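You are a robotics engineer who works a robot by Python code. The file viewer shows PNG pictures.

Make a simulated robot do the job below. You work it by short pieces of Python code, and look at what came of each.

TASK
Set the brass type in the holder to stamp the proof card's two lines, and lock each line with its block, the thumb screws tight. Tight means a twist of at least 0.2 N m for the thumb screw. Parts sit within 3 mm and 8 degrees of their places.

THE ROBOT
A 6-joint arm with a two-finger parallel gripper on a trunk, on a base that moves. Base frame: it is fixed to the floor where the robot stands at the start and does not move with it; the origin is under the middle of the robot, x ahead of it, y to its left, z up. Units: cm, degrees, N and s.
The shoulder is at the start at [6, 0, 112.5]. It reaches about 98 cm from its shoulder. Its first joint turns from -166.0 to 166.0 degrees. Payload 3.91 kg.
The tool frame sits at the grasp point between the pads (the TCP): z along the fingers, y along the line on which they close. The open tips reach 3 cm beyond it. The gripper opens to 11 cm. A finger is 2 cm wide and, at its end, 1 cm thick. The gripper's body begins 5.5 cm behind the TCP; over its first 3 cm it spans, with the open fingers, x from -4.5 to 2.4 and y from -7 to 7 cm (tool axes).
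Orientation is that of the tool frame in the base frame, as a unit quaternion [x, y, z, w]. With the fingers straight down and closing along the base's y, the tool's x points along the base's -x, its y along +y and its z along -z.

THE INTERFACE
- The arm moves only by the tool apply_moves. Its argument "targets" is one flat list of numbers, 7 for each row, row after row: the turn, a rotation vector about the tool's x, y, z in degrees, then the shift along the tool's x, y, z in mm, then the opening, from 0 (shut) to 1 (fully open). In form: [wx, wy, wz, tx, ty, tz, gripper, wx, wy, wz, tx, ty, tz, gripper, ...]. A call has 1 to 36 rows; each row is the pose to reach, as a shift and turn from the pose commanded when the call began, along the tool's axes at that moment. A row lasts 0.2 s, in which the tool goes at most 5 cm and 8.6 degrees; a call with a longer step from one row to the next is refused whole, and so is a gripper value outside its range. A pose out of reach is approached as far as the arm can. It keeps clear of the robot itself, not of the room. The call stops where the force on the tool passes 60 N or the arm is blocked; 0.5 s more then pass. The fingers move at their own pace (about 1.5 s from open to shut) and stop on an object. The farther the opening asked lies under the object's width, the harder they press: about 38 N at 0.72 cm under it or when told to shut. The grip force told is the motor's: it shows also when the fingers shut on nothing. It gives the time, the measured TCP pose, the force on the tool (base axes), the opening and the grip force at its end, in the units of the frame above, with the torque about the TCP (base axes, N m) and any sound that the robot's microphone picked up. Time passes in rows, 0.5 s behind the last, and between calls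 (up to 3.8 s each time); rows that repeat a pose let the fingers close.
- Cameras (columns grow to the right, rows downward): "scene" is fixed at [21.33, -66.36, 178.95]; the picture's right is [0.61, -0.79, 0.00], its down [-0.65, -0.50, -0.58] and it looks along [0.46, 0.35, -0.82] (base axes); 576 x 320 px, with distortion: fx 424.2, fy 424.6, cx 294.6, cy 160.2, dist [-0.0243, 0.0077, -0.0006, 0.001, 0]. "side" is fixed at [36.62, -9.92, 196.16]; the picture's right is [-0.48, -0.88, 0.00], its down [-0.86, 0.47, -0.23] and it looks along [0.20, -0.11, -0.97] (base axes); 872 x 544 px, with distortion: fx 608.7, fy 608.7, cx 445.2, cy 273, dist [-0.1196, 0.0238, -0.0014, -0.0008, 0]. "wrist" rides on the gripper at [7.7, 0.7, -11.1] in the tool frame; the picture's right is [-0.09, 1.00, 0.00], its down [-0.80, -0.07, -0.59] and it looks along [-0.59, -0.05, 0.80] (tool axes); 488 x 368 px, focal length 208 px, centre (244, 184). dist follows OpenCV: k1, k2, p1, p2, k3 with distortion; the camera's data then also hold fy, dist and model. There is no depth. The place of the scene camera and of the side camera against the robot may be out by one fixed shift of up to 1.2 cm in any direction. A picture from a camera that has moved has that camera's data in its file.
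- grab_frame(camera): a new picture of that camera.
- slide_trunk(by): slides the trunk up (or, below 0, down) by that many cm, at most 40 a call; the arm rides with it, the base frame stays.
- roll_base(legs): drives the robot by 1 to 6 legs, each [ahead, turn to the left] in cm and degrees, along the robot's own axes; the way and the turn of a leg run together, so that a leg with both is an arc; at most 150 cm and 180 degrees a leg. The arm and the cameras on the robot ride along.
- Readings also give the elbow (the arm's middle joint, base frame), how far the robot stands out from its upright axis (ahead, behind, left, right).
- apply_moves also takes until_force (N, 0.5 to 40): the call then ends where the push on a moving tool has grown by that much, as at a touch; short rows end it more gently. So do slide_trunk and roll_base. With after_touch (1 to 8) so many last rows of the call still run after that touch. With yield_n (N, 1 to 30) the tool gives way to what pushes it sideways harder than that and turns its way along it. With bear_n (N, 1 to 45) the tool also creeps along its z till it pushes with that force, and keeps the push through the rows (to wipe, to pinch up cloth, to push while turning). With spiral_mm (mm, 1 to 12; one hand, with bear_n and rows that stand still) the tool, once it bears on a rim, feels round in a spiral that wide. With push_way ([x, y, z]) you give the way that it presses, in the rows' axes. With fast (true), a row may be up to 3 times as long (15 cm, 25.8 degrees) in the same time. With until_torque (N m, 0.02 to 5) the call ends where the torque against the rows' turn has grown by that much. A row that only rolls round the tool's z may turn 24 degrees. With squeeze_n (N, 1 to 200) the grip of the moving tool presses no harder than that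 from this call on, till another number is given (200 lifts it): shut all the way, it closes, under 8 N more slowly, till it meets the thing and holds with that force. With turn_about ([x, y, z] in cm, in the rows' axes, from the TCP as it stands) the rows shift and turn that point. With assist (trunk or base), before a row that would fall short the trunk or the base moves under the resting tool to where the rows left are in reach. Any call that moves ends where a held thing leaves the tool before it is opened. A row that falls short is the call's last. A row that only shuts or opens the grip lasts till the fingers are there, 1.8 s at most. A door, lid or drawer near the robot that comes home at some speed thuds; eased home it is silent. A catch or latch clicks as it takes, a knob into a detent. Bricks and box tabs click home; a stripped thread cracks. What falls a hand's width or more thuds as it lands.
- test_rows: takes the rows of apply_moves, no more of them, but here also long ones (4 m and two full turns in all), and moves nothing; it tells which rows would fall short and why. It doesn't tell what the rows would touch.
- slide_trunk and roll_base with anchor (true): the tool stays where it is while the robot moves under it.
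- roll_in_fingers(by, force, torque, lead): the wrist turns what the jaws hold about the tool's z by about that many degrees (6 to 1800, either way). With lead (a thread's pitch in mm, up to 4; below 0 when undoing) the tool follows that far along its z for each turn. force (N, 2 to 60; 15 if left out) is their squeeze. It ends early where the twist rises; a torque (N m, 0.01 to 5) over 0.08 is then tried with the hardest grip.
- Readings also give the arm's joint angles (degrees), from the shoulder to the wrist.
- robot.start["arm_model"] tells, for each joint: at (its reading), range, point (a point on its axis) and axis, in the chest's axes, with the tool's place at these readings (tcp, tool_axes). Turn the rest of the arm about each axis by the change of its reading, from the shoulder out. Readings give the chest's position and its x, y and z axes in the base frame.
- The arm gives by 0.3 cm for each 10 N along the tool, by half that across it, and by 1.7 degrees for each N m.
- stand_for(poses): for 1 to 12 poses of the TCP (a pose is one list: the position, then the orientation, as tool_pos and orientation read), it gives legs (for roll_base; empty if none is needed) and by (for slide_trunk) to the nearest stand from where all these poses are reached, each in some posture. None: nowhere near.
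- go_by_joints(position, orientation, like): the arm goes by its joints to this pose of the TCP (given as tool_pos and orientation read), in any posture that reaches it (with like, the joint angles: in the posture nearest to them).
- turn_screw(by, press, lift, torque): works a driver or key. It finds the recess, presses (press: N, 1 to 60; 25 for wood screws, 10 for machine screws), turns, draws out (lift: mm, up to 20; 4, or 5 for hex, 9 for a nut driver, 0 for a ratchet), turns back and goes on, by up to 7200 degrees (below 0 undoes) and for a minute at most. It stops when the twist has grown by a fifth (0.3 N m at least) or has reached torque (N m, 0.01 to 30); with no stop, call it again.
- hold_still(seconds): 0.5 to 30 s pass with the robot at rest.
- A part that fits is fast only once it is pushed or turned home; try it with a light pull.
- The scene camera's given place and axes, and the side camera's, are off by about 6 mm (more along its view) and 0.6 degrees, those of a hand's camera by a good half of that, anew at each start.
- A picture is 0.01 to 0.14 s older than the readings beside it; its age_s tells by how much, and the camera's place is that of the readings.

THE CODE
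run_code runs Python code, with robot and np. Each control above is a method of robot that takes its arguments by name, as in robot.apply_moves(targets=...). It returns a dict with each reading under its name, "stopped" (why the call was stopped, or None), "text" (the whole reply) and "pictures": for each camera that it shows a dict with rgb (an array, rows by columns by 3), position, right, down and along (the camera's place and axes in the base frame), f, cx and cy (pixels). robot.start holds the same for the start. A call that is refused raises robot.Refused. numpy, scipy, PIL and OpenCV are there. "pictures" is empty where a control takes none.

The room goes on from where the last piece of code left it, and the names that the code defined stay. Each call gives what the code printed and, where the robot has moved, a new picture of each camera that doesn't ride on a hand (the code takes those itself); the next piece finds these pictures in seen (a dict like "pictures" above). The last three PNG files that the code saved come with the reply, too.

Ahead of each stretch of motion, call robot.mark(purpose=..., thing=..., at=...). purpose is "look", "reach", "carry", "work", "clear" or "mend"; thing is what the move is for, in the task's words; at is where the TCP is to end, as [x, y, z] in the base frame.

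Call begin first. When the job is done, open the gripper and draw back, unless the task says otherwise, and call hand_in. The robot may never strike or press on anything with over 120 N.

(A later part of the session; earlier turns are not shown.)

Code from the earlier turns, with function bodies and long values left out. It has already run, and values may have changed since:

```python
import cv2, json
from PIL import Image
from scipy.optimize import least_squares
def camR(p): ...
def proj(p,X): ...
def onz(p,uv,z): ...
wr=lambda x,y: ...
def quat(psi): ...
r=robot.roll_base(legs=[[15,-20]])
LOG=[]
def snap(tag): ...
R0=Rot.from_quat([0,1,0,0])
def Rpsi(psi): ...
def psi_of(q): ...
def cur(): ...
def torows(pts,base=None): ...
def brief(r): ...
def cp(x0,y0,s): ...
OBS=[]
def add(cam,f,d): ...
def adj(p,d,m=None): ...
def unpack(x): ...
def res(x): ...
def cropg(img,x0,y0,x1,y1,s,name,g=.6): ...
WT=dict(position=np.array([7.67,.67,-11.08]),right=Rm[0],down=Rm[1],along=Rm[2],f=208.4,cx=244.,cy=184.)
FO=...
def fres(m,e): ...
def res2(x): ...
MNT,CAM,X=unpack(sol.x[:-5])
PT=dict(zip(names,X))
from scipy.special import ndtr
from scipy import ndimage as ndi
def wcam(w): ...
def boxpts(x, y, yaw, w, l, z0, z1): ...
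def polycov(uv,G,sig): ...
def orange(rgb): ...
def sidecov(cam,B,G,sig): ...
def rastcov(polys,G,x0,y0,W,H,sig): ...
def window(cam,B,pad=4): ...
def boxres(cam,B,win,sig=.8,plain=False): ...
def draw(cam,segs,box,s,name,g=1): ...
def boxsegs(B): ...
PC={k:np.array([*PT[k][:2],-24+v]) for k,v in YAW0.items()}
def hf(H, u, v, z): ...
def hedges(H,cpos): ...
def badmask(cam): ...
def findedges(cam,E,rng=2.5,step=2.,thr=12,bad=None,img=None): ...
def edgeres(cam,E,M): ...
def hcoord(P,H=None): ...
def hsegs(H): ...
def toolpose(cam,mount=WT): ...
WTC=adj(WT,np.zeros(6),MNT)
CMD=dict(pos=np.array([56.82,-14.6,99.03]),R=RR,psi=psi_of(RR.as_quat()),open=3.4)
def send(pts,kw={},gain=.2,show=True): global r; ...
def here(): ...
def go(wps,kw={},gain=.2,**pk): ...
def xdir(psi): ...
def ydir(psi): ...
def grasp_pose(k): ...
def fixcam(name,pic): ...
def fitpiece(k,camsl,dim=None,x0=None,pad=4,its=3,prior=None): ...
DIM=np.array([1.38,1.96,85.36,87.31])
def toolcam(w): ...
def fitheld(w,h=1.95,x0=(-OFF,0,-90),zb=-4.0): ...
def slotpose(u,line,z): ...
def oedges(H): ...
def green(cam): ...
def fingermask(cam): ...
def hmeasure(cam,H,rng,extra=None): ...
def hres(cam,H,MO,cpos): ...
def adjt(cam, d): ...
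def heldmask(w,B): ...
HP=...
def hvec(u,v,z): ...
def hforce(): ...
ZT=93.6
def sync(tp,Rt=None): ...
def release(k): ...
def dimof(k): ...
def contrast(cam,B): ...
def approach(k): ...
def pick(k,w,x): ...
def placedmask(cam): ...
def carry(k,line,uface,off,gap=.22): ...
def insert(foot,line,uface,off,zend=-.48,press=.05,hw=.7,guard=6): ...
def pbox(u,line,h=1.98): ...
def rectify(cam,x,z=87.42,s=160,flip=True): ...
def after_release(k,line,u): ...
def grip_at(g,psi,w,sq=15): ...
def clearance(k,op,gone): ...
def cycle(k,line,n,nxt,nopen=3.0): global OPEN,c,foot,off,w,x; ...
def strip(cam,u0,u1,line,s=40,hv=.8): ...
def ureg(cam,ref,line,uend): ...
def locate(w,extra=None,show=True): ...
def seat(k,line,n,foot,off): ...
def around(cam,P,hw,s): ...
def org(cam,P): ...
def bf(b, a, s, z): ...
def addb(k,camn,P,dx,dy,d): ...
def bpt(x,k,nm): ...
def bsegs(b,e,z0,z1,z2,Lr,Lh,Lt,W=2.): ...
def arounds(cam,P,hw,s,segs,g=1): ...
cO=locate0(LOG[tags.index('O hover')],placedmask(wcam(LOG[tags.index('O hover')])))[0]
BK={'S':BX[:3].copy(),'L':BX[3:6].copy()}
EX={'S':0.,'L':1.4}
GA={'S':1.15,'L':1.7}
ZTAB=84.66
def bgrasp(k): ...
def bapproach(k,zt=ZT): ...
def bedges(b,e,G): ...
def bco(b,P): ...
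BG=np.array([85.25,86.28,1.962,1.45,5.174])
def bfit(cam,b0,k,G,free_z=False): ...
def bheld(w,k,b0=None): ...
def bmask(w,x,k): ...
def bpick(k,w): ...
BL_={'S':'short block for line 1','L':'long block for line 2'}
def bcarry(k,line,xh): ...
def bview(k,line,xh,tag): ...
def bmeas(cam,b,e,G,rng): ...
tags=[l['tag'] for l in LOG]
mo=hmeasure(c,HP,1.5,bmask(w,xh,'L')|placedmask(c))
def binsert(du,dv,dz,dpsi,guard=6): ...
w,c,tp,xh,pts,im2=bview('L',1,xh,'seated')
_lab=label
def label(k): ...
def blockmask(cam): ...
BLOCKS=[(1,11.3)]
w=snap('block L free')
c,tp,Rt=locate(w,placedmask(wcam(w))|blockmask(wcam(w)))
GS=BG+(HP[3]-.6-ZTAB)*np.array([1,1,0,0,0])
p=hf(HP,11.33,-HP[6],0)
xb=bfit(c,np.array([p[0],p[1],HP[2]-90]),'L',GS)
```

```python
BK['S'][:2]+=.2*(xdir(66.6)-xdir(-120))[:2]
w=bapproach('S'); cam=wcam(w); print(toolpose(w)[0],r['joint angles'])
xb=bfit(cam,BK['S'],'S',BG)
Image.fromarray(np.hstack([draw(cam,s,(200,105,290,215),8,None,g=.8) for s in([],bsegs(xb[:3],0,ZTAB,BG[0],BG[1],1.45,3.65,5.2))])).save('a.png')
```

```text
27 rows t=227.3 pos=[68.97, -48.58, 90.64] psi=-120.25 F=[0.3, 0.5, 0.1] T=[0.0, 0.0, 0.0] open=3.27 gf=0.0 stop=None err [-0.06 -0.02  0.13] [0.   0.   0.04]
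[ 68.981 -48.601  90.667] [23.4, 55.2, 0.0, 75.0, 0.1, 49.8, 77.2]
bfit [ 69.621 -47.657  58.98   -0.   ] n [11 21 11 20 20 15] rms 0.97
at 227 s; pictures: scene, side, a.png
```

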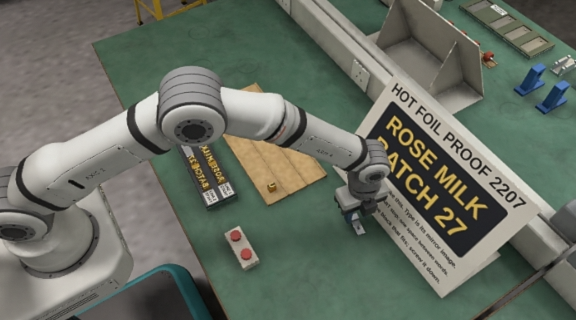

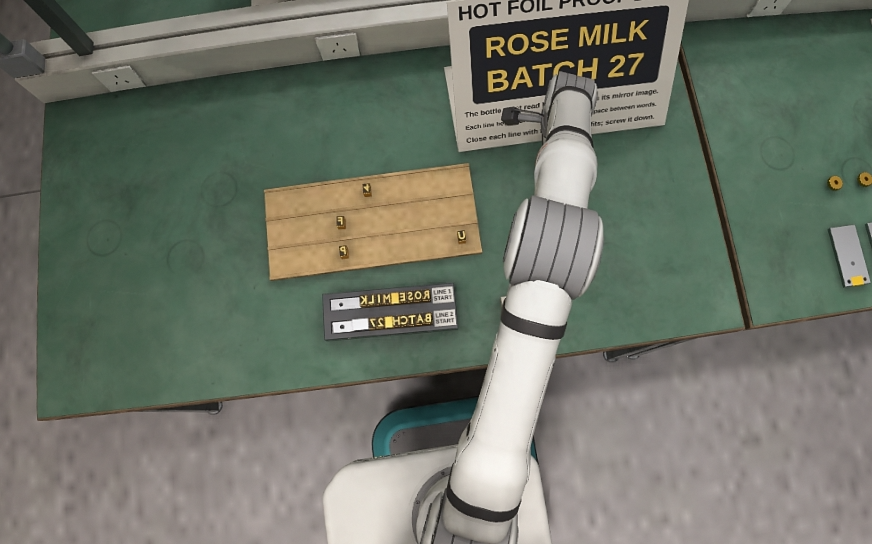

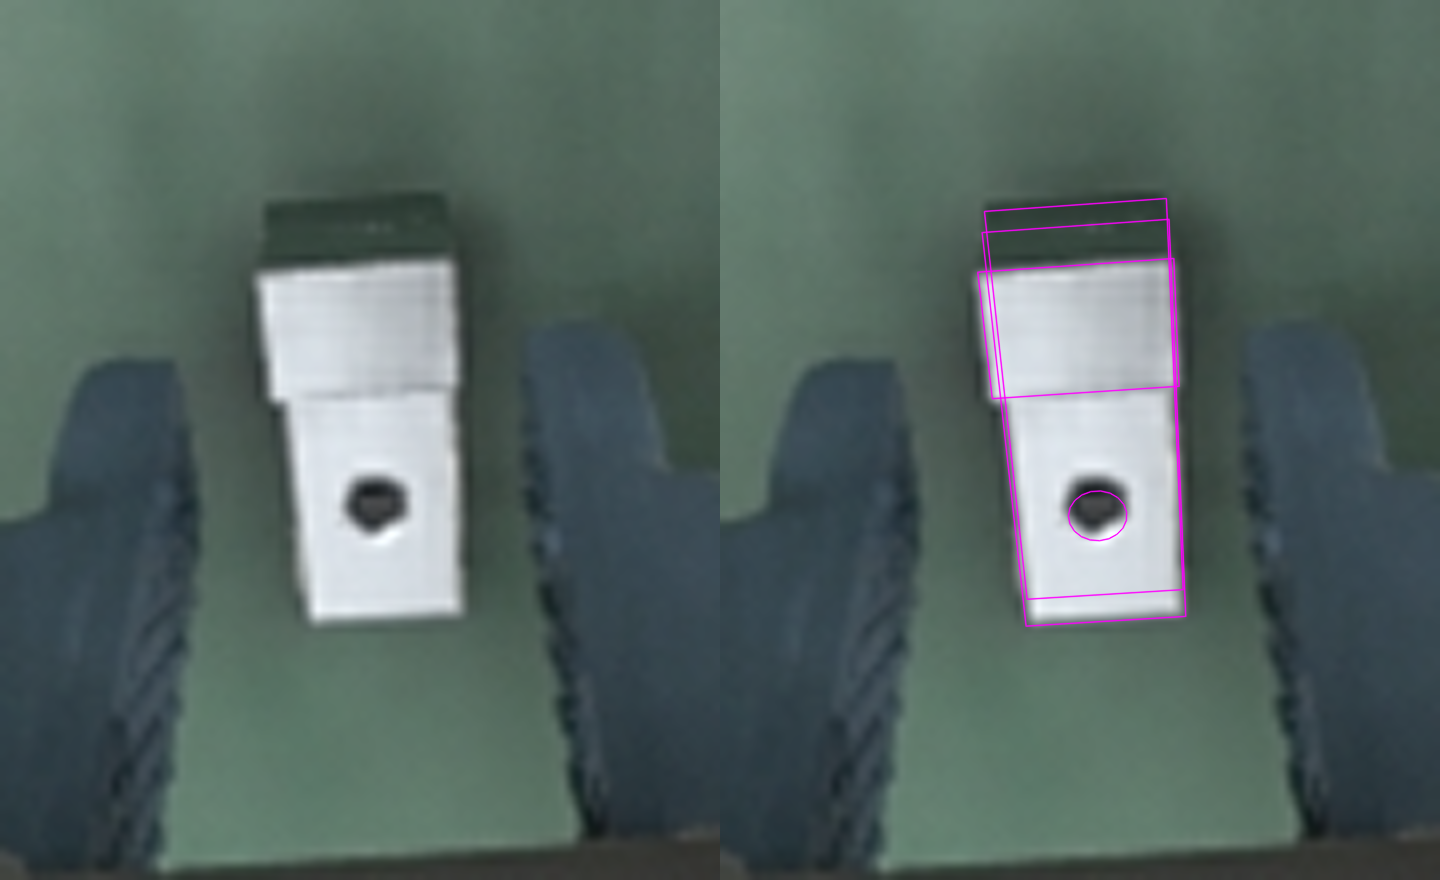

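```python
GA['S']=1.2
def bview(k,line,xh,tag):
    w=snap('block '+k+' '+tag); xh,im=bheld(w,k,xh[:3]); c,tp,Rt=locate(w,bmask(w,xh,k)|placedmask(wcam(w))|blockmask(wcam(w)))
    toW=lambda P:tp+Rt.apply(R0.inv().apply(P)); print('tool rot',(Rt*Rpsi(HP[2]+90).inv()).as_rotvec(degrees=True))
    pts={n:hcoord(toW(bf(xh[:3],a,0,-3.95+xh[3]))) for n,a in(('nose',0),('hole',3.65+EX[k]),('tail',5.2+EX[k]))}; print(pts)
    return w,c,tp,xh,pts,np.hstack([im,draw(c,hsegs(HP),(205,105,285,215),7,None,g=.8)])
xh,im1=bpick('S',w)
if 1.8<r['opening']<2.05:
    xh[2]=180+np.clip(xh[2]-180,-.2,.2)
    w,c,tp,xh,pts,im2=bcarry('S',0,xh); sync(tp); Image.fromarray(np.hstack([im1,im2])).save('a.png'); draw(c,hsegs(HP),(150,40,380,220),6,'b.png')
```

```text
bfit [ 69.621 -47.657  58.98   -0.   ] n [11 21 11 20 20 15] rms 0.97
5 rows t=229.8 pos=[68.8, -48.58, 88.8] psi=-121.02 F=[0.1, -1.2, 1.7] T=[-0.04, -0.05, -0.04] open=1.98 gf=23.0 stop=None err [-0.24  0.06  0.19] [ 0.04  0.16 -0.  ]
[ 68.902 -48.666  88.75 ]
bfit [ -1.123  -0.053 180.522  -0.349] n [ 0 21  0 21 22 17] rms 0.86
28 rows t=235.9 pos=[61.96, -3.37, 91.46] psi=66.24 F=[-0.2, -0.7, -0.7] T=[0.01, -0.01, 0.01] open=1.98 gf=22.8 stop=None err [ 0.11  0.06 -0.03] [-0.13  0.19 -0.2 ]
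bfit [ -1.272  -0.045 180.379  -0.143] n [ 0 22  0 22 20 17] rms 0.77
locate tcp [13.892  0.019  4.25 ] foot [13.89   0.018  0.25 ] cmd [13.913  0.008  4.347] ureg 0.19 q 0.94
tool rot [-0.012  0.035 -0.267]
{'nose': array([12.618,  0.057,  0.157]), 'hole': array([16.268,  0.049,  0.156]), 'tail': array([17.818,  0.046,  0.155])}
at 236 s; pictures: scene, side, a.png, b.png
```

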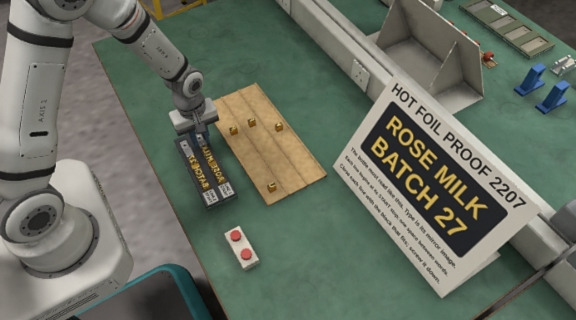

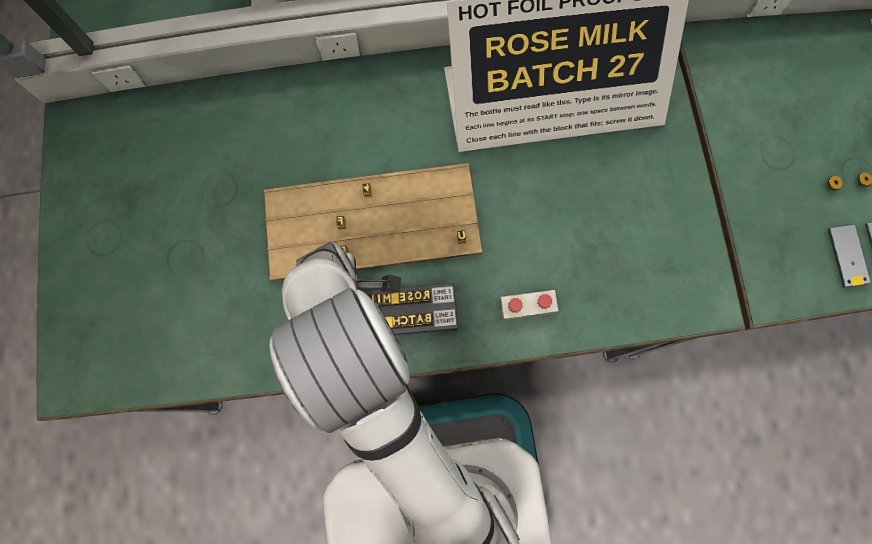

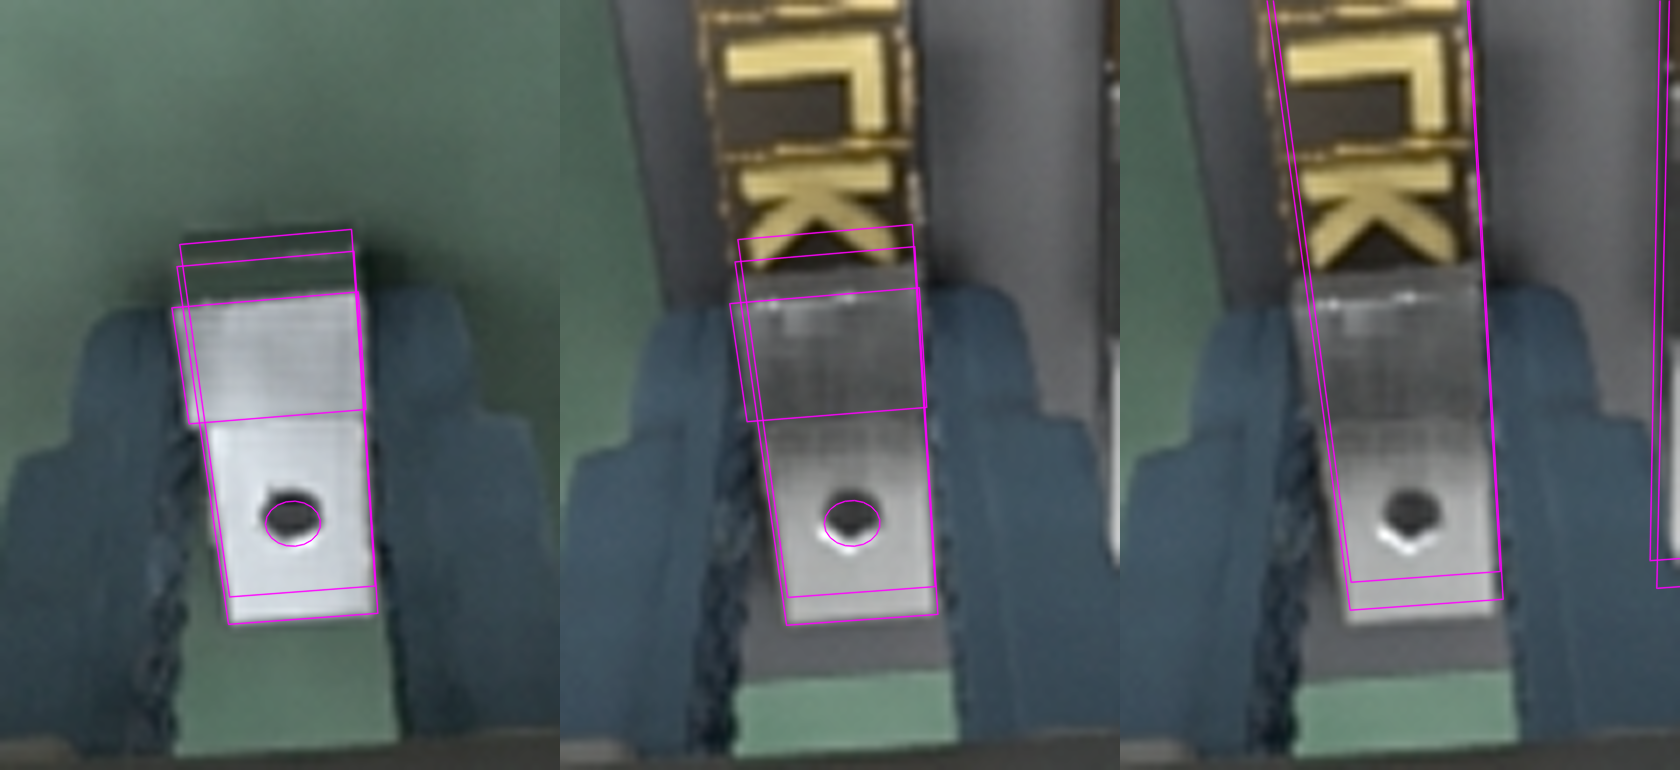

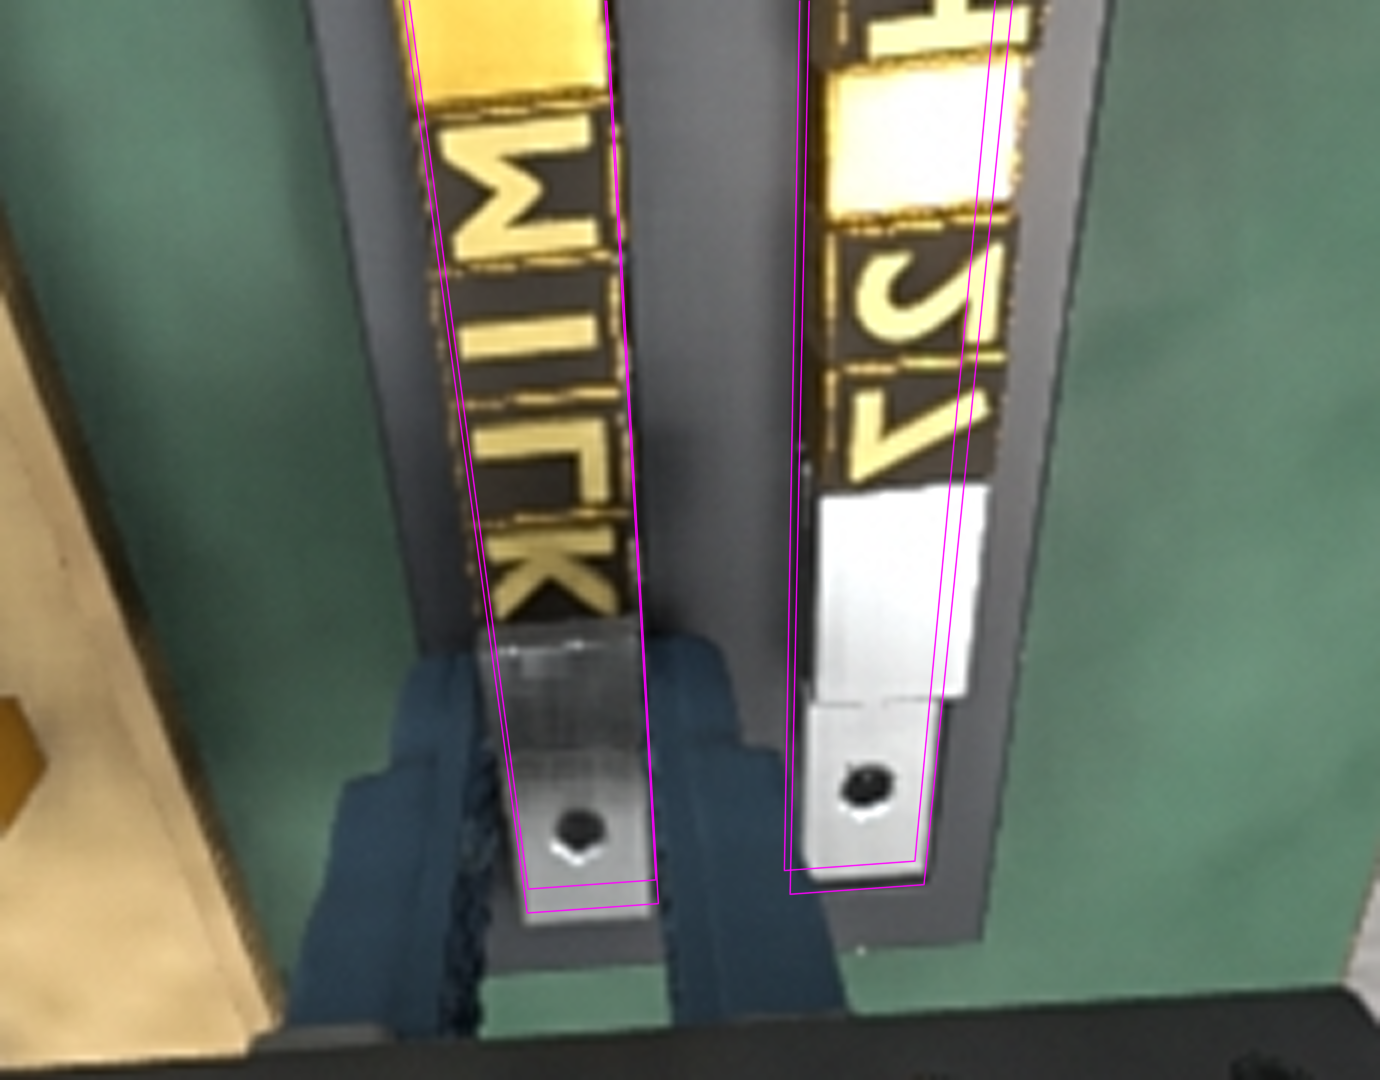

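```python
f=cp(150,40,6)
print('hole L2',hcoord(onz(c,f(866,791),HP[3])[0]),'hole held',hcoord(onz(c,f(578,836),HP[3]+.72)[0]))
print('tail L2',hcoord(onz(c,f(865,875),HP[3])[0]),'slot end',hcoord(onz(c,f(865,886),HP[3])[0]),'tail held',hcoord(onz(c,f(588,918),HP[3]+.72)[0]),'holder end',hcoord(onz(c,f(900,946),HP[3])[0]))
print('K far edge',hcoord(onz(c,f(560,622),HP[3]+1.38)[0]),'7 far edge',hcoord(onz(c,f(905,488),HP[3]+1.38)[0]))
cL=LOG[[l['tag'] for l in LOG].index('block L free')]['cam']; f=cp(200,100,8)
print('before: hole',hcoord(onz(cL,f(369,622),HP[3])[0]),'slot end',hcoord(onz(cL,f(380,737),HP[3])[0]),'holder end',hcoord(onz(cL,f(380,811),HP[3])[0]))
f=cp(360,40,10); print('O view: hole1',hcoord(onz(cO,f(335,297),HP[3]-.6)[0]),'slot end',hcoord(onz(cO,f(310,603),HP[3])[0]),hcoord(onz(cO,f(280,572),HP[3]-.6)[0]))
```

```text
hole L2 [16.317 -4.255  0.   ] hole held [16.249  0.076  0.72 ]
tail L2 [17.895 -4.322  0.   ] slot end [18.114 -4.333  0.   ] tail held [17.791  0.05   0.72 ] holder end [19.409 -4.97   0.   ]
K far edge [12.535  0.001  1.38 ] 7 far edge [11.205 -4.171  1.38 ]
before: hole [16.367 -4.211  0.   ] slot end [18.17  -4.204  0.   ] holder end [19.423 -4.105  0.   ]
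O view: hole1 [16.322  0.05  -0.6  ] slot end [18.223 -0.055  0.   ] [18.162 -0.148 -0.6  ]
at 236 s; pictures: none, as the robot has not moved
```

```python
def binsert(du,dv,dz,dpsi,guard=6):
    p=CMD['pos'].copy(); ps=CMD['psi']+dpsi
    steps=[(du,dv,-.01),(du,dv,.2*dz),(du,dv,.45*dz),(du,dv,.68*dz),(du,dv,.87*dz),(du,dv,dz)]
    send([[*(p+hvec(*s)),ps,0] for s in steps],dict(until_force=guard),gain=0.); print('force u,v,z',hforce())
binsert(.04,-.055,-.78,0.)
w,c,tp,xh,pts,im2=bview('S',0,xh,'seated'); Image.fromarray(im2).save('a.png')
```

```text
6 rows t=237.3 pos=[61.9, -3.28, 90.62] psi=66.17 F=[-0.5, 0.0, -1.2] T=[-0.03, 0.01, 0.05] open=1.98 gf=22.3 stop=None err [0.07 0.11 0.01] [-0.13  0.19 -0.24]
force u,v,z [-0.198 -0.459 -1.2  ]
bfit [ -1.206   0.017 179.579  -0.182] n [ 0 22  0 22 22 17] rms 0.99
locate tcp [13.896 -0.01   3.524] foot [13.889 -0.014 -0.476] cmd [13.932 -0.036  3.47 ] ureg 0.19 q 0.93
tool rot [-0.081  0.092 -0.318]
{'nose': array([12.683, -0.038, -0.605]), 'hole': array([16.332,  0.009, -0.613]), 'tail': array([17.882,  0.029, -0.616])}
at 237 s; pictures: scene, side, a.png
```

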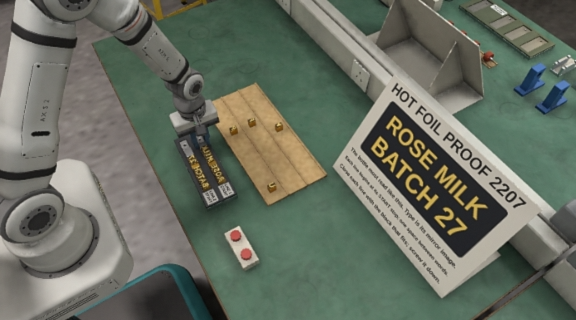

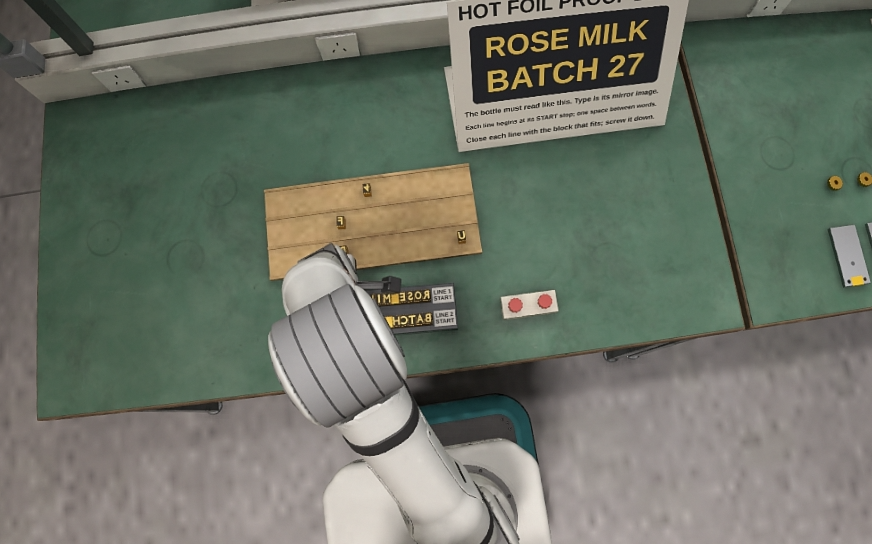

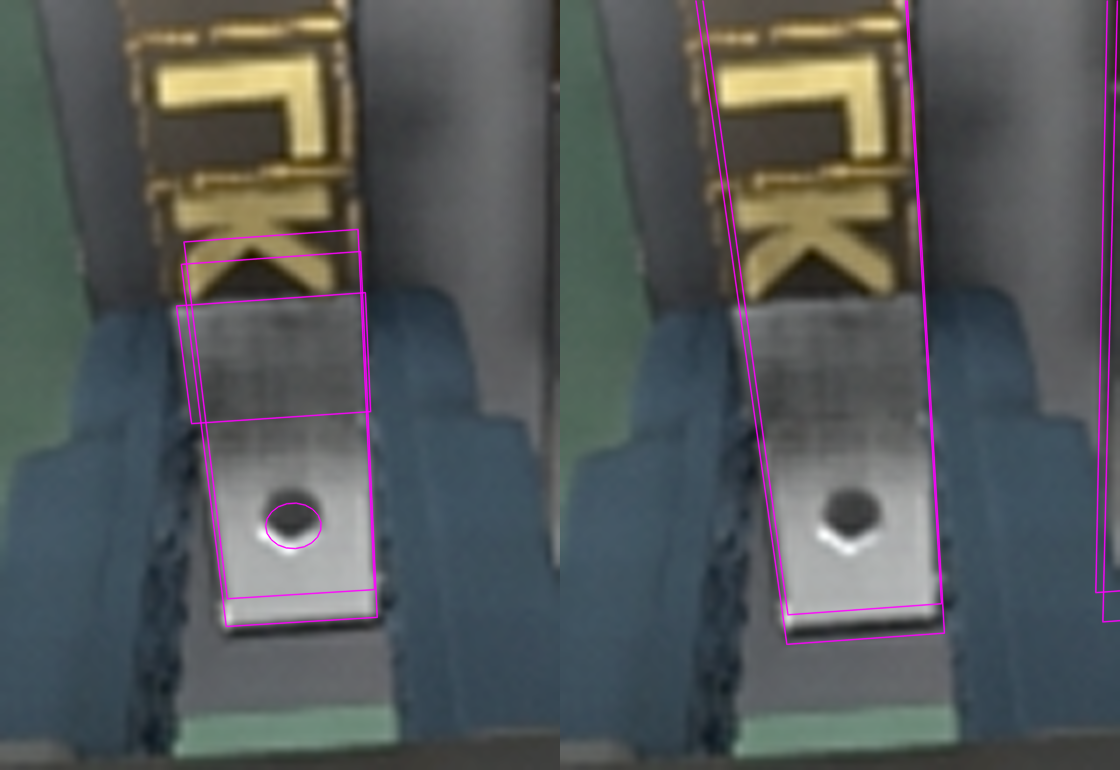

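```python
OPEN=3.8
release('BS'); BLOCKS.append((0,12.7))
w=snap('block S free'); c,tp,Rt=locate(w,placedmask(wcam(w))|blockmask(wcam(w))); sync(tp)
p=hf(HP,12.7,0,0); xb=bfit(c,np.array([p[0],p[1],HP[2]-90]),'S',GS); print(hcoord(bf(xb[:3],0,0,87)),hcoord(bf(xb[:3],3.65,0,87)),xb[2]-(HP[2]-90))
draw(c,[],(200,100,330,210),8,'a.png',g=.8)
ims=[]
for l in LOG:
    cam=wcam(l); P=(PT['scrA']+PT['scrB'])/2
    if (P-cam['position'])@cam['along']>3:
        uv=proj(cam,PT['scrA'])[0]
        if 10<uv[0]<478 and 10<uv[1]<200: print(l['tag'],uv.round(),(P-cam['position']).round()); ims.append(arounds(cam,PT['scrA'],35,7,[],.8))
ims.append(arounds(CAM['scene'],PT['scrB'],35,7,[]))
while len(ims)%3: ims.append(ims[0]*0)
Image.fromarray(np.vstack([np.hstack(ims[i:i+3]) for i in range(0,min(len(ims),9),3)])).save('b.png')
```

```text
4 rows t=238.9 pos=[61.93, -3.36, 92.41] psi=66.17 F=[0.0, 0.6, -0.4] T=[-0.02, 0.01, 0.0] open=3.77 gf=0.1 stop=None err [0.1  0.03 0.  ] [-0.13  0.19 -0.24]
locate tcp [13.929  0.033  5.318] foot [13.926  0.034  1.318] cmd [13.932 -0.036  5.27 ] ureg 0.13 q 0.94
bfit [  61.367   -4.56  -113.243    0.   ] n [12 21 12 21 20 15] rms 0.86
[12.675  0.006 -0.138] [16.325 -0.002 -0.138] 0.12096507593024342
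start [253. 161.] [ 23.  -2. -42.]
stand [319. 122.] [ 19.   5. -42.]
way1 [236. 110.] [  7.   0. -27.]
at 239 s; pictures: scene, side, a.png, b.png
```

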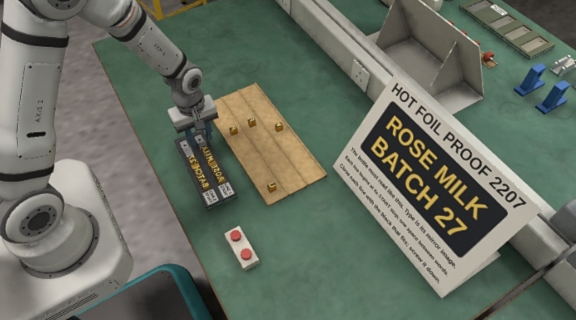

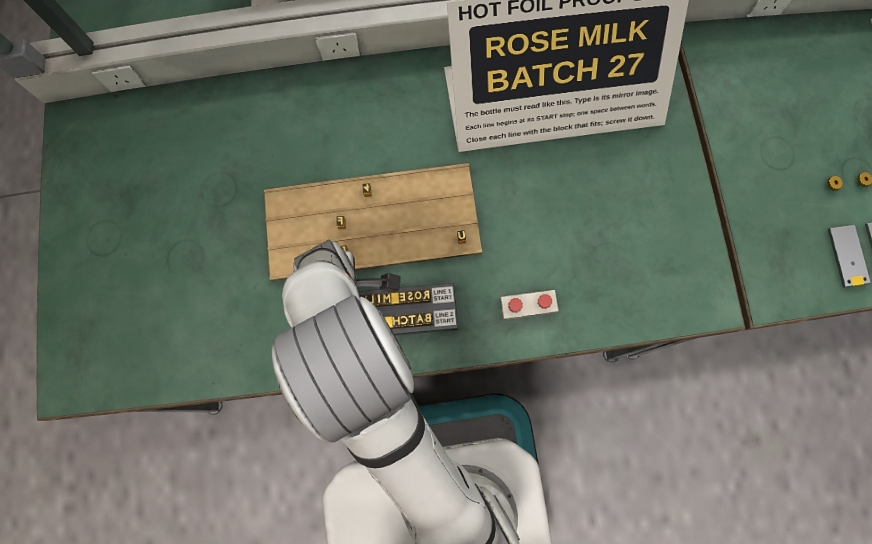

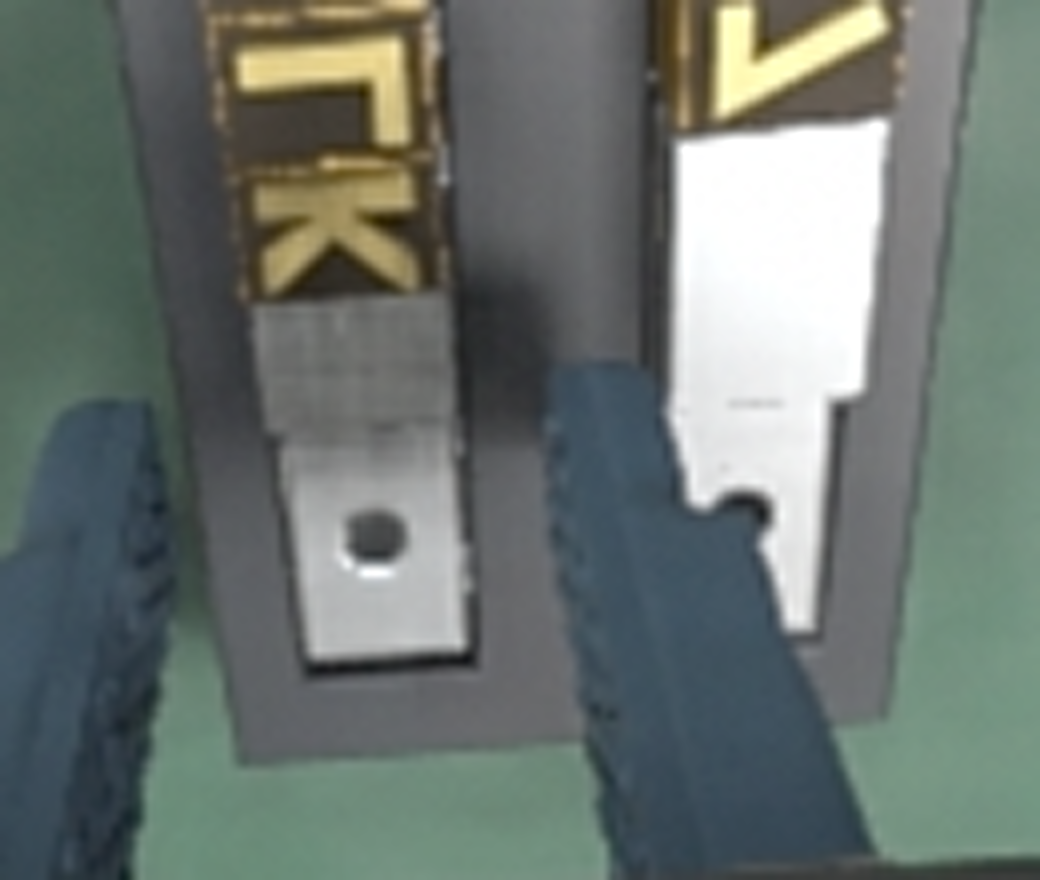

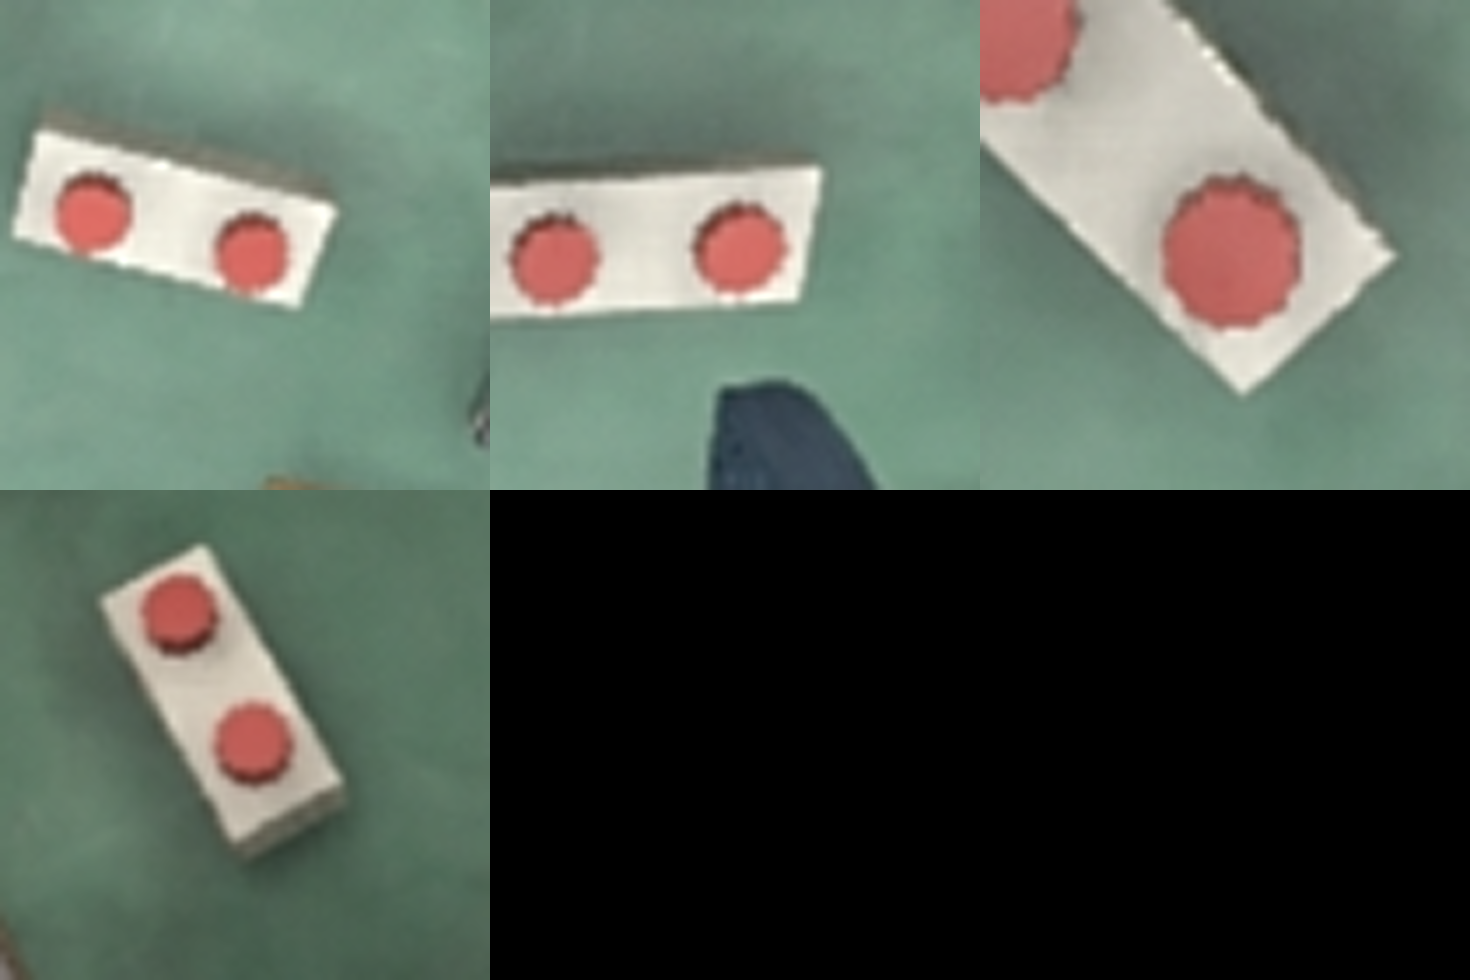

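```python
SA=PT['scrA'].copy(); SB=PT['scrB'].copy(); PSI=HP[2]+90
robot.mark(purpose='reach',thing='thumb screw for line 1',at=[float(SA[0]),float(SA[1]),89.6])
p=CMD['pos'].copy()
go([[p[0],p[1],ZT,CMD['psi'],3.8],[SA[0],SA[1],ZT,PSI,3.8],[SA[0],SA[1],91.4,PSI,3.8]],blend=[1.2,2.2],gain=.1)
w=snap('screw A hover'); cam=wcam(w); print(toolpose(w)[0],r['joint angles'])
def circ(P,rad,z): return np.array([[P[0]+rad*np.cos(t),P[1]+rad*np.sin(t),z] for t in np.linspace(0,6.283,40)])
st=np.array([[*PT[k][:2],86.35] for k in('stFL','stFR','stNR','stNL','stFL')])
Image.fromarray(np.hstack([draw(cam,s,(195,40,300,190),7,None,g=.8) for s in([],[circ(SA,1.3,87.3),circ(SA,1.3,86.4),circ(SB,1.3,87.3),st])])).save('a.png')
```

```text
11 rows t=241.5 pos=[47.38, -28.84, 91.45] psi=66.17 F=[0.5, -0.9, 1.0] T=[0.04, 0.0, 0.0] open=3.77 gf=0.1 stop=None err [-0.11 -0.01  0.05] [-0.13  0.19 -0.46]
[ 47.422 -28.792  91.454] [23.7, 27.7, 0.0, 135.1, -0.6, 17.2, -109.1]
at 242 s; pictures: scene, side, a.png
```

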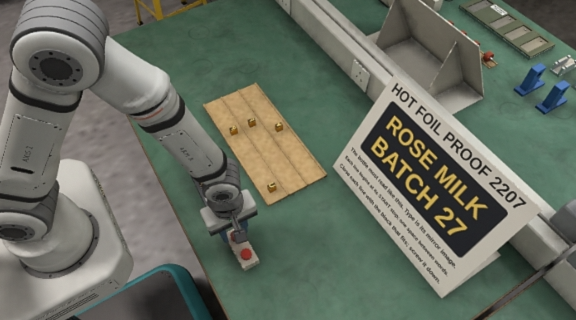

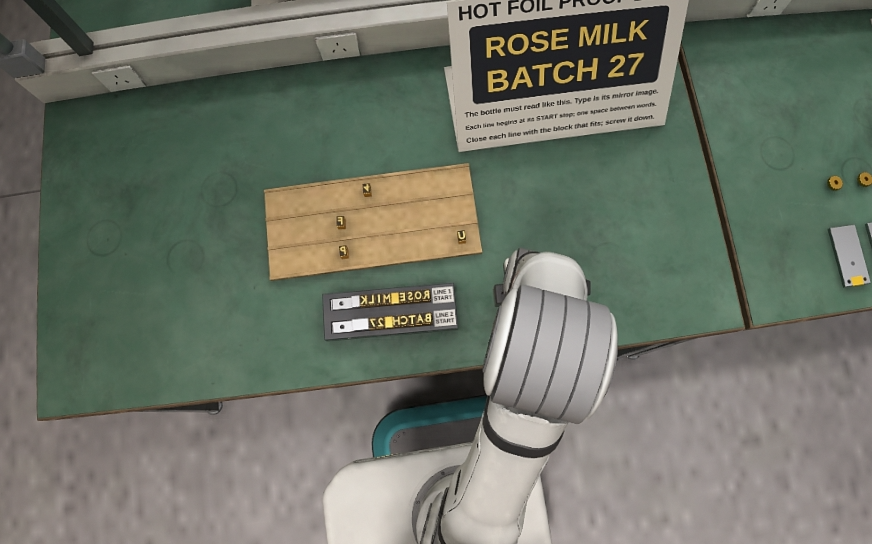

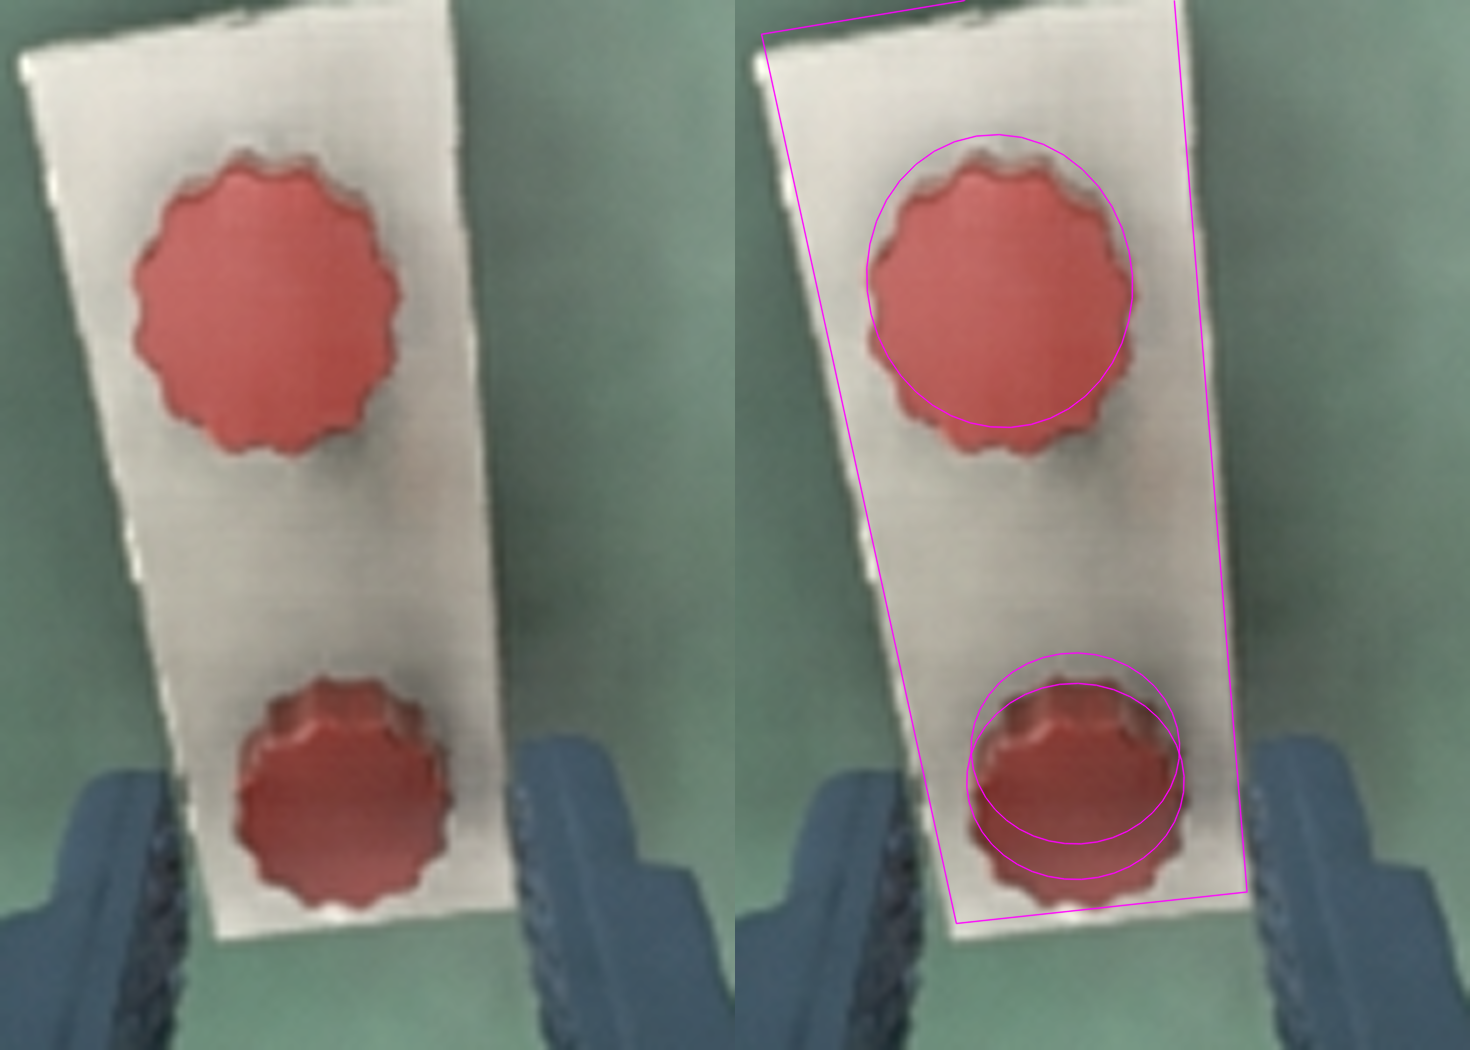

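```python
def knobhull(cam,P,rad,z0,z1):
    uv=proj(cam,np.vstack([circ(P,rad,z0)[:-1:2],circ(P,rad,z1)[:-1:2]]))
    from scipy.spatial import ConvexHull
    return uv[ConvexHull(uv).vertices]
def hullcov(uv,G,sig):
    c=uv.mean(0); a=uv; b=np.roll(uv,-1,0); n=np.c_[b[:,1]-a[:,1],a[:,0]-b[:,0]]; n/=np.linalg.norm(n,axis=1)[:,None]+1e-9
    n*=np.sign(((c-a)*n).sum(1))[:,None]; d=(G[...,None,:]-a); return ndtr((d*n).sum(-1).min(-1)/sig)
def redness(cam):
    a=cam['rgb'].astype(float); return np.clip((a[...,0]-a[...,1])/(a[...,0]+a[...,1]+10),0,.25)
def kwin(cam,P,rad,z0,z1,pad=5):
    uv=knobhull(cam,P,rad,z0,z1); x0,y0=np.maximum(np.floor(uv.min(0)-pad),0).astype(int); x1,y1=np.ceil(uv.max(0)+pad).astype(int)
    yy,xx=np.mgrid[y0:y1,x0:x1]; a=cam['rgb'][y0:y1,x0:x1].astype(int); m=~ndi.binary_dilation((a[...,2]>a[...,0]+12)&(a[...,2]>a[...,1]),iterations=1)
    return np.stack([xx,yy],-1)[m].astype(float),redness(cam)[y0:y1,x0:x1][m]
def kres(cam,P,rad,z0,z1,win):
    cv=hullcov(knobhull(cam,P,rad,z0,z1),win[0],.9); A=np.c_[cv,np.ones(len(cv))]; return (A@np.linalg.lstsq(A,win[1],rcond=None)[0]-win[1])/.05
kv=[cam,CAM[2],CAM[1],CAM[0],CAM['side'],CAM['scene']]; ck=[None,2,1,0,'side','scene']
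f=cp(195,40,7); HOV={'stFL':f(217,940),'stNL':f(520,908),'stFR':f(18,52)}
sn=['stFL','stFR','stNR','stNL']
def stand(x):
    c,s=np.cos(np.radians(x[2])),np.sin(np.radians(x[2])); return {n:np.array([x[0]+a*x[4]*c-b*x[5]*s,x[1]+a*x[4]*s+b*x[5]*c,x[3]]) for n,(a,b) in zip(sn,((1,1),(1,-1),(-1,-1),(-1,1)))}
xk=np.r_[SA[:2],SB[:2],1.27,86.4,87.6,46.5,-31.35,-21,86.35,2,5.05,np.zeros(18)]
for it in range(2):
    A=lambda x,i: adj(kv[i],np.r_[x[13+3*i:16+3*i],0,0,0])
    wins=[[kwin(A(xk,i),xk[2*j:2*j+2],*xk[4:7]) for j in(0,1)] for i in range(6)]
    def rr(x):
        o=[x[13:]/.08]; S_=stand(x[7:13])
        for i in range(6):
            c_=A(x,i); o+=[.5*kres(c_,x[2*j:2*j+2],*x[4:7],wins[i][j]) for j in(0,1)]
            ob=list(HOV.items()) if i==0 else [(k,uv) for cc,k,uv in OBS if cc==ck[i] and k in sn]
            o+=[(proj(c_,S_[k])[0]-uv)/.4 for k,uv in ob]
        return np.concatenate(o)
    s_=least_squares(rr,xk,loss='soft_l1',max_nfev=20); xk=s_.x
print(xk[:13]); print(xk[13:].reshape(-1,3))
c_=A(xk,0); draw(c_,[circ(xk[2*j:2*j+2],xk[4],z) for j in(0,1) for z in xk[5:7]],(195,50,300,190),8,'a.png',g=.8);
```

```text
[ 47.467 -28.854  45.549 -33.892   1.282  86.859  87.714  46.503 -31.371 -20.748  86.433   2.005   5.057]
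[[-0.07  -0.148 -0.05 ]
 [-0.018  0.012  0.003]
 [ 0.029  0.014  0.021]
 [ 0.007  0.057  0.015]
 [ 0.01  -0.01  -0.004]
 [ 0.027  0.008  0.009]]
at 242 s; pictures: a.png
```

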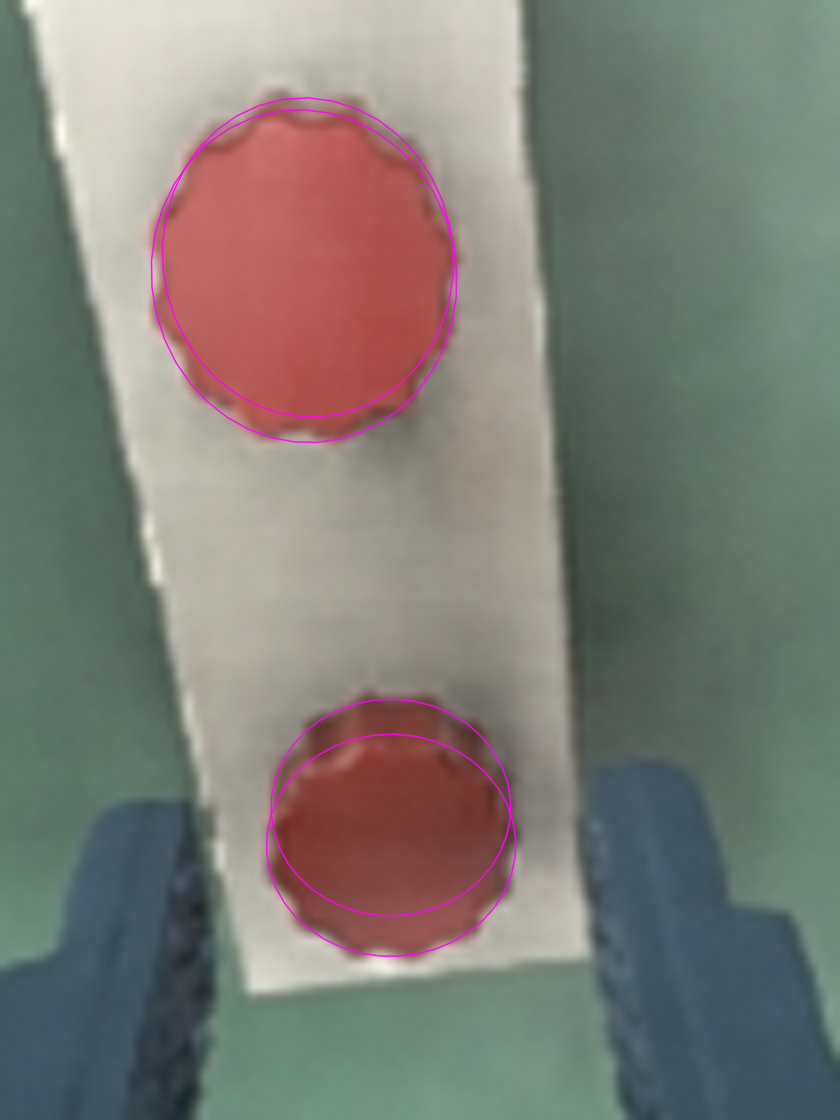

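```python
tags=[l['tag'] for l in LOG]
LM={'F':PC['F'],'P':PC['P'],'n4':PC['n4'],'U':PC['U'],'n7':np.array([77.2,-20.52,-23.]),'n2':np.array([80.5,-11.42,-21.6]),'H':np.array([76.2,-12.55,-16.3]),'A':np.array([74.6,-26.62,-20]),'I':np.array([73.45,-20.3,-22]),'M':np.array([67.15,-20.54,-66]),'C':np.array([80.35,1.25,11]),'B':np.array([73.55,-30.3,-18.7]),'T':np.array([78.65,-3.5,-160.5])}
rowsLM=[]
for i,l in enumerate(LOG):
    if not(l['tag'].endswith('hover') or l['tag'].endswith('grip') or l['tag'].endswith('hover2')) or l['tag'].startswith(('block','screw')): continue
    cm=wcam(l); tp_,Rt_=toolpose(cm,WTC); fm=fingermask(l)
    for k,x0 in LM.items():
        if k+' grip' in tags and tags.index(k+' grip')<=i: continue
        P=np.r_[x0[:2],86.4]
        if np.linalg.norm((P-tp_)[:2])>9 or (P-cm['position'])@cm['along']<5: continue
        x0=x0.copy(); x0[:2]-=.19*xdir(psi_of(Rt_.as_quat()))[:2]-.07*xdir(66)[:2]*0
        uv=proj(cm,boxpts(*x0,*DIM))
        if uv.min()<6 or uv[:,0].max()>480 or uv[:,1].max()>203 or fm[uv[:,1].astype(int),uv[:,0].astype(int)].sum()>0: continue
        B=boxpts(*x0,*DIM); sides,_=sidecov(cm,B,None,0)
        if sum(cv2.contourArea(s.astype(np.float32)) for _,s in sides)<120: continue
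        xa,e=fitpiece(k,[cm],x0=x0,its=2)
        if e<1.5: rowsLM.append((i,k,proj(cm,np.r_[xa[:2],86.4])[0]))
print(len(rowsLM),[(tags[i],k) for i,k,_ in rowsLM])
ks=sorted({k for _,k,_ in rowsLM}); iis=sorted({i for i,_,_ in rowsLM})
def rr(x):
    m=x[:6]; o=[]; z=x[6]
    for i,k,uv in rowsLM:
        d=x[7+2*len(ks)+6*iis.index(i):][:6]; o.append((proj(adj(LOG[i],d,m),np.r_[x[7+2*ks.index(k):][:2],z])[0]-uv)/.5)
    D=x[7+2*len(ks):].reshape(-1,6); e=x[-0:]
    return np.concatenate(o+[(D[:,:3]/.08).ravel(),(D[:,3:]/.1).ravel(),m[:3]/1.,m[3:]/.5])
def rr2(x):
    wt,ins=x[-2:]; c_=adj(WT,np.zeros(6),x[:6]); op=[11,6.43,3.43]
    P=[[sx*wt,sy*(op[k]/2+ins),3] for sx,sy,k,_ in FO]
    return np.r_[rr(x[:-2]),((proj(c_,P)-np.array([u for *_,u in FO]))/.25).ravel()]
s_=least_squares(rr2,np.r_[MNT,86.4,np.concatenate([LM[k][:2] for k in ks]),np.zeros(6*len(iis)),.95,0],loss='soft_l1')
M2=s_.x[:6]; print('mount',M2,'old',MNT,'z',s_.x[6],'wt,inset',s_.x[-2:],'rms',np.sqrt(np.mean(s_.fun**2)),'finger res',s_.fun[-18:].round(1)); print(np.sqrt(np.diag(np.linalg.inv(s_.jac.T@s_.jac)))[:7])
W2=adj(WT,np.zeros(6),M2)
for z in(3,4,5):
    Pc=camR(W2)@(np.array([0,0,z])-W2['position']); print('true axis point z',z,'in my tool frame',WTC['position']+Pc@camR(WTC))
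```

```text
40 [('R hover2', 'H'), ('R grip', 'H'), ('O hover', 'F'), ('O hover', 'T'), ('O grip', 'F'), ('O grip', 'T'), ('S hover', 'H'), ('S hover', 'I'), ('S grip', 'I'), ('E hover', 'I'), ('E grip', 'I'), ('sp2 hover', 'T'), ('sp2 grip', 'T'), ('M hover', 'U'), ('M hover', 'M'), ('M grip', 'U'), ('I hover', 'A'), ('I hover', 'I'), ('I grip', 'A'), ('L hover', 'A'), ('L hover', 'B'), ('L grip', 'A'), ('L grip', 'B'), ('K hover', 'T'), ('K grip', 'T'), ('B hover', 'B'), ('A hover', 'A'), ('T hover', 'T'), ('T grip', 'C'), ('C hover', 'C'), ('H hover', 'n4'), ('H hover', 'n7'), ('H hover', 'H'), ('H grip', 'n4'), ('H grip', 'n7'), ('n2 hover', 'n4'), ('n2 hover', 'n2'), ('n2 grip', 'F'), ('n2 grip', 'n4'), ('n7 hover', 'n7')]
mount [-0.024 -0.119 -1.077  0.128 -0.077  0.172] old [-0.085 -0.046 -0.599 -0.321 -0.284  0.14 ] z 86.86128226100756 wt,inset [0.955 0.105] rms 0.3073565857423867 finger res [ 0.9  0.7  0.4  0.   0.2  0.  -0.4  0.2 -0.1  0.  -0.3 -0.   0.   0.4 -0.5 -0.5  0.4 -0.4]
[0.087 0.125 0.055 0.419 0.273 0.104 0.051]
true axis point z 3 in my tool frame [-0.225 -0.019  3.407]
true axis point z 4 in my tool frame [-0.217 -0.015  4.407]
true axis point z 5 in my tool frame [-0.21  -0.011  5.407]
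at 242 s; pictures: none, as the robot has not moved
```

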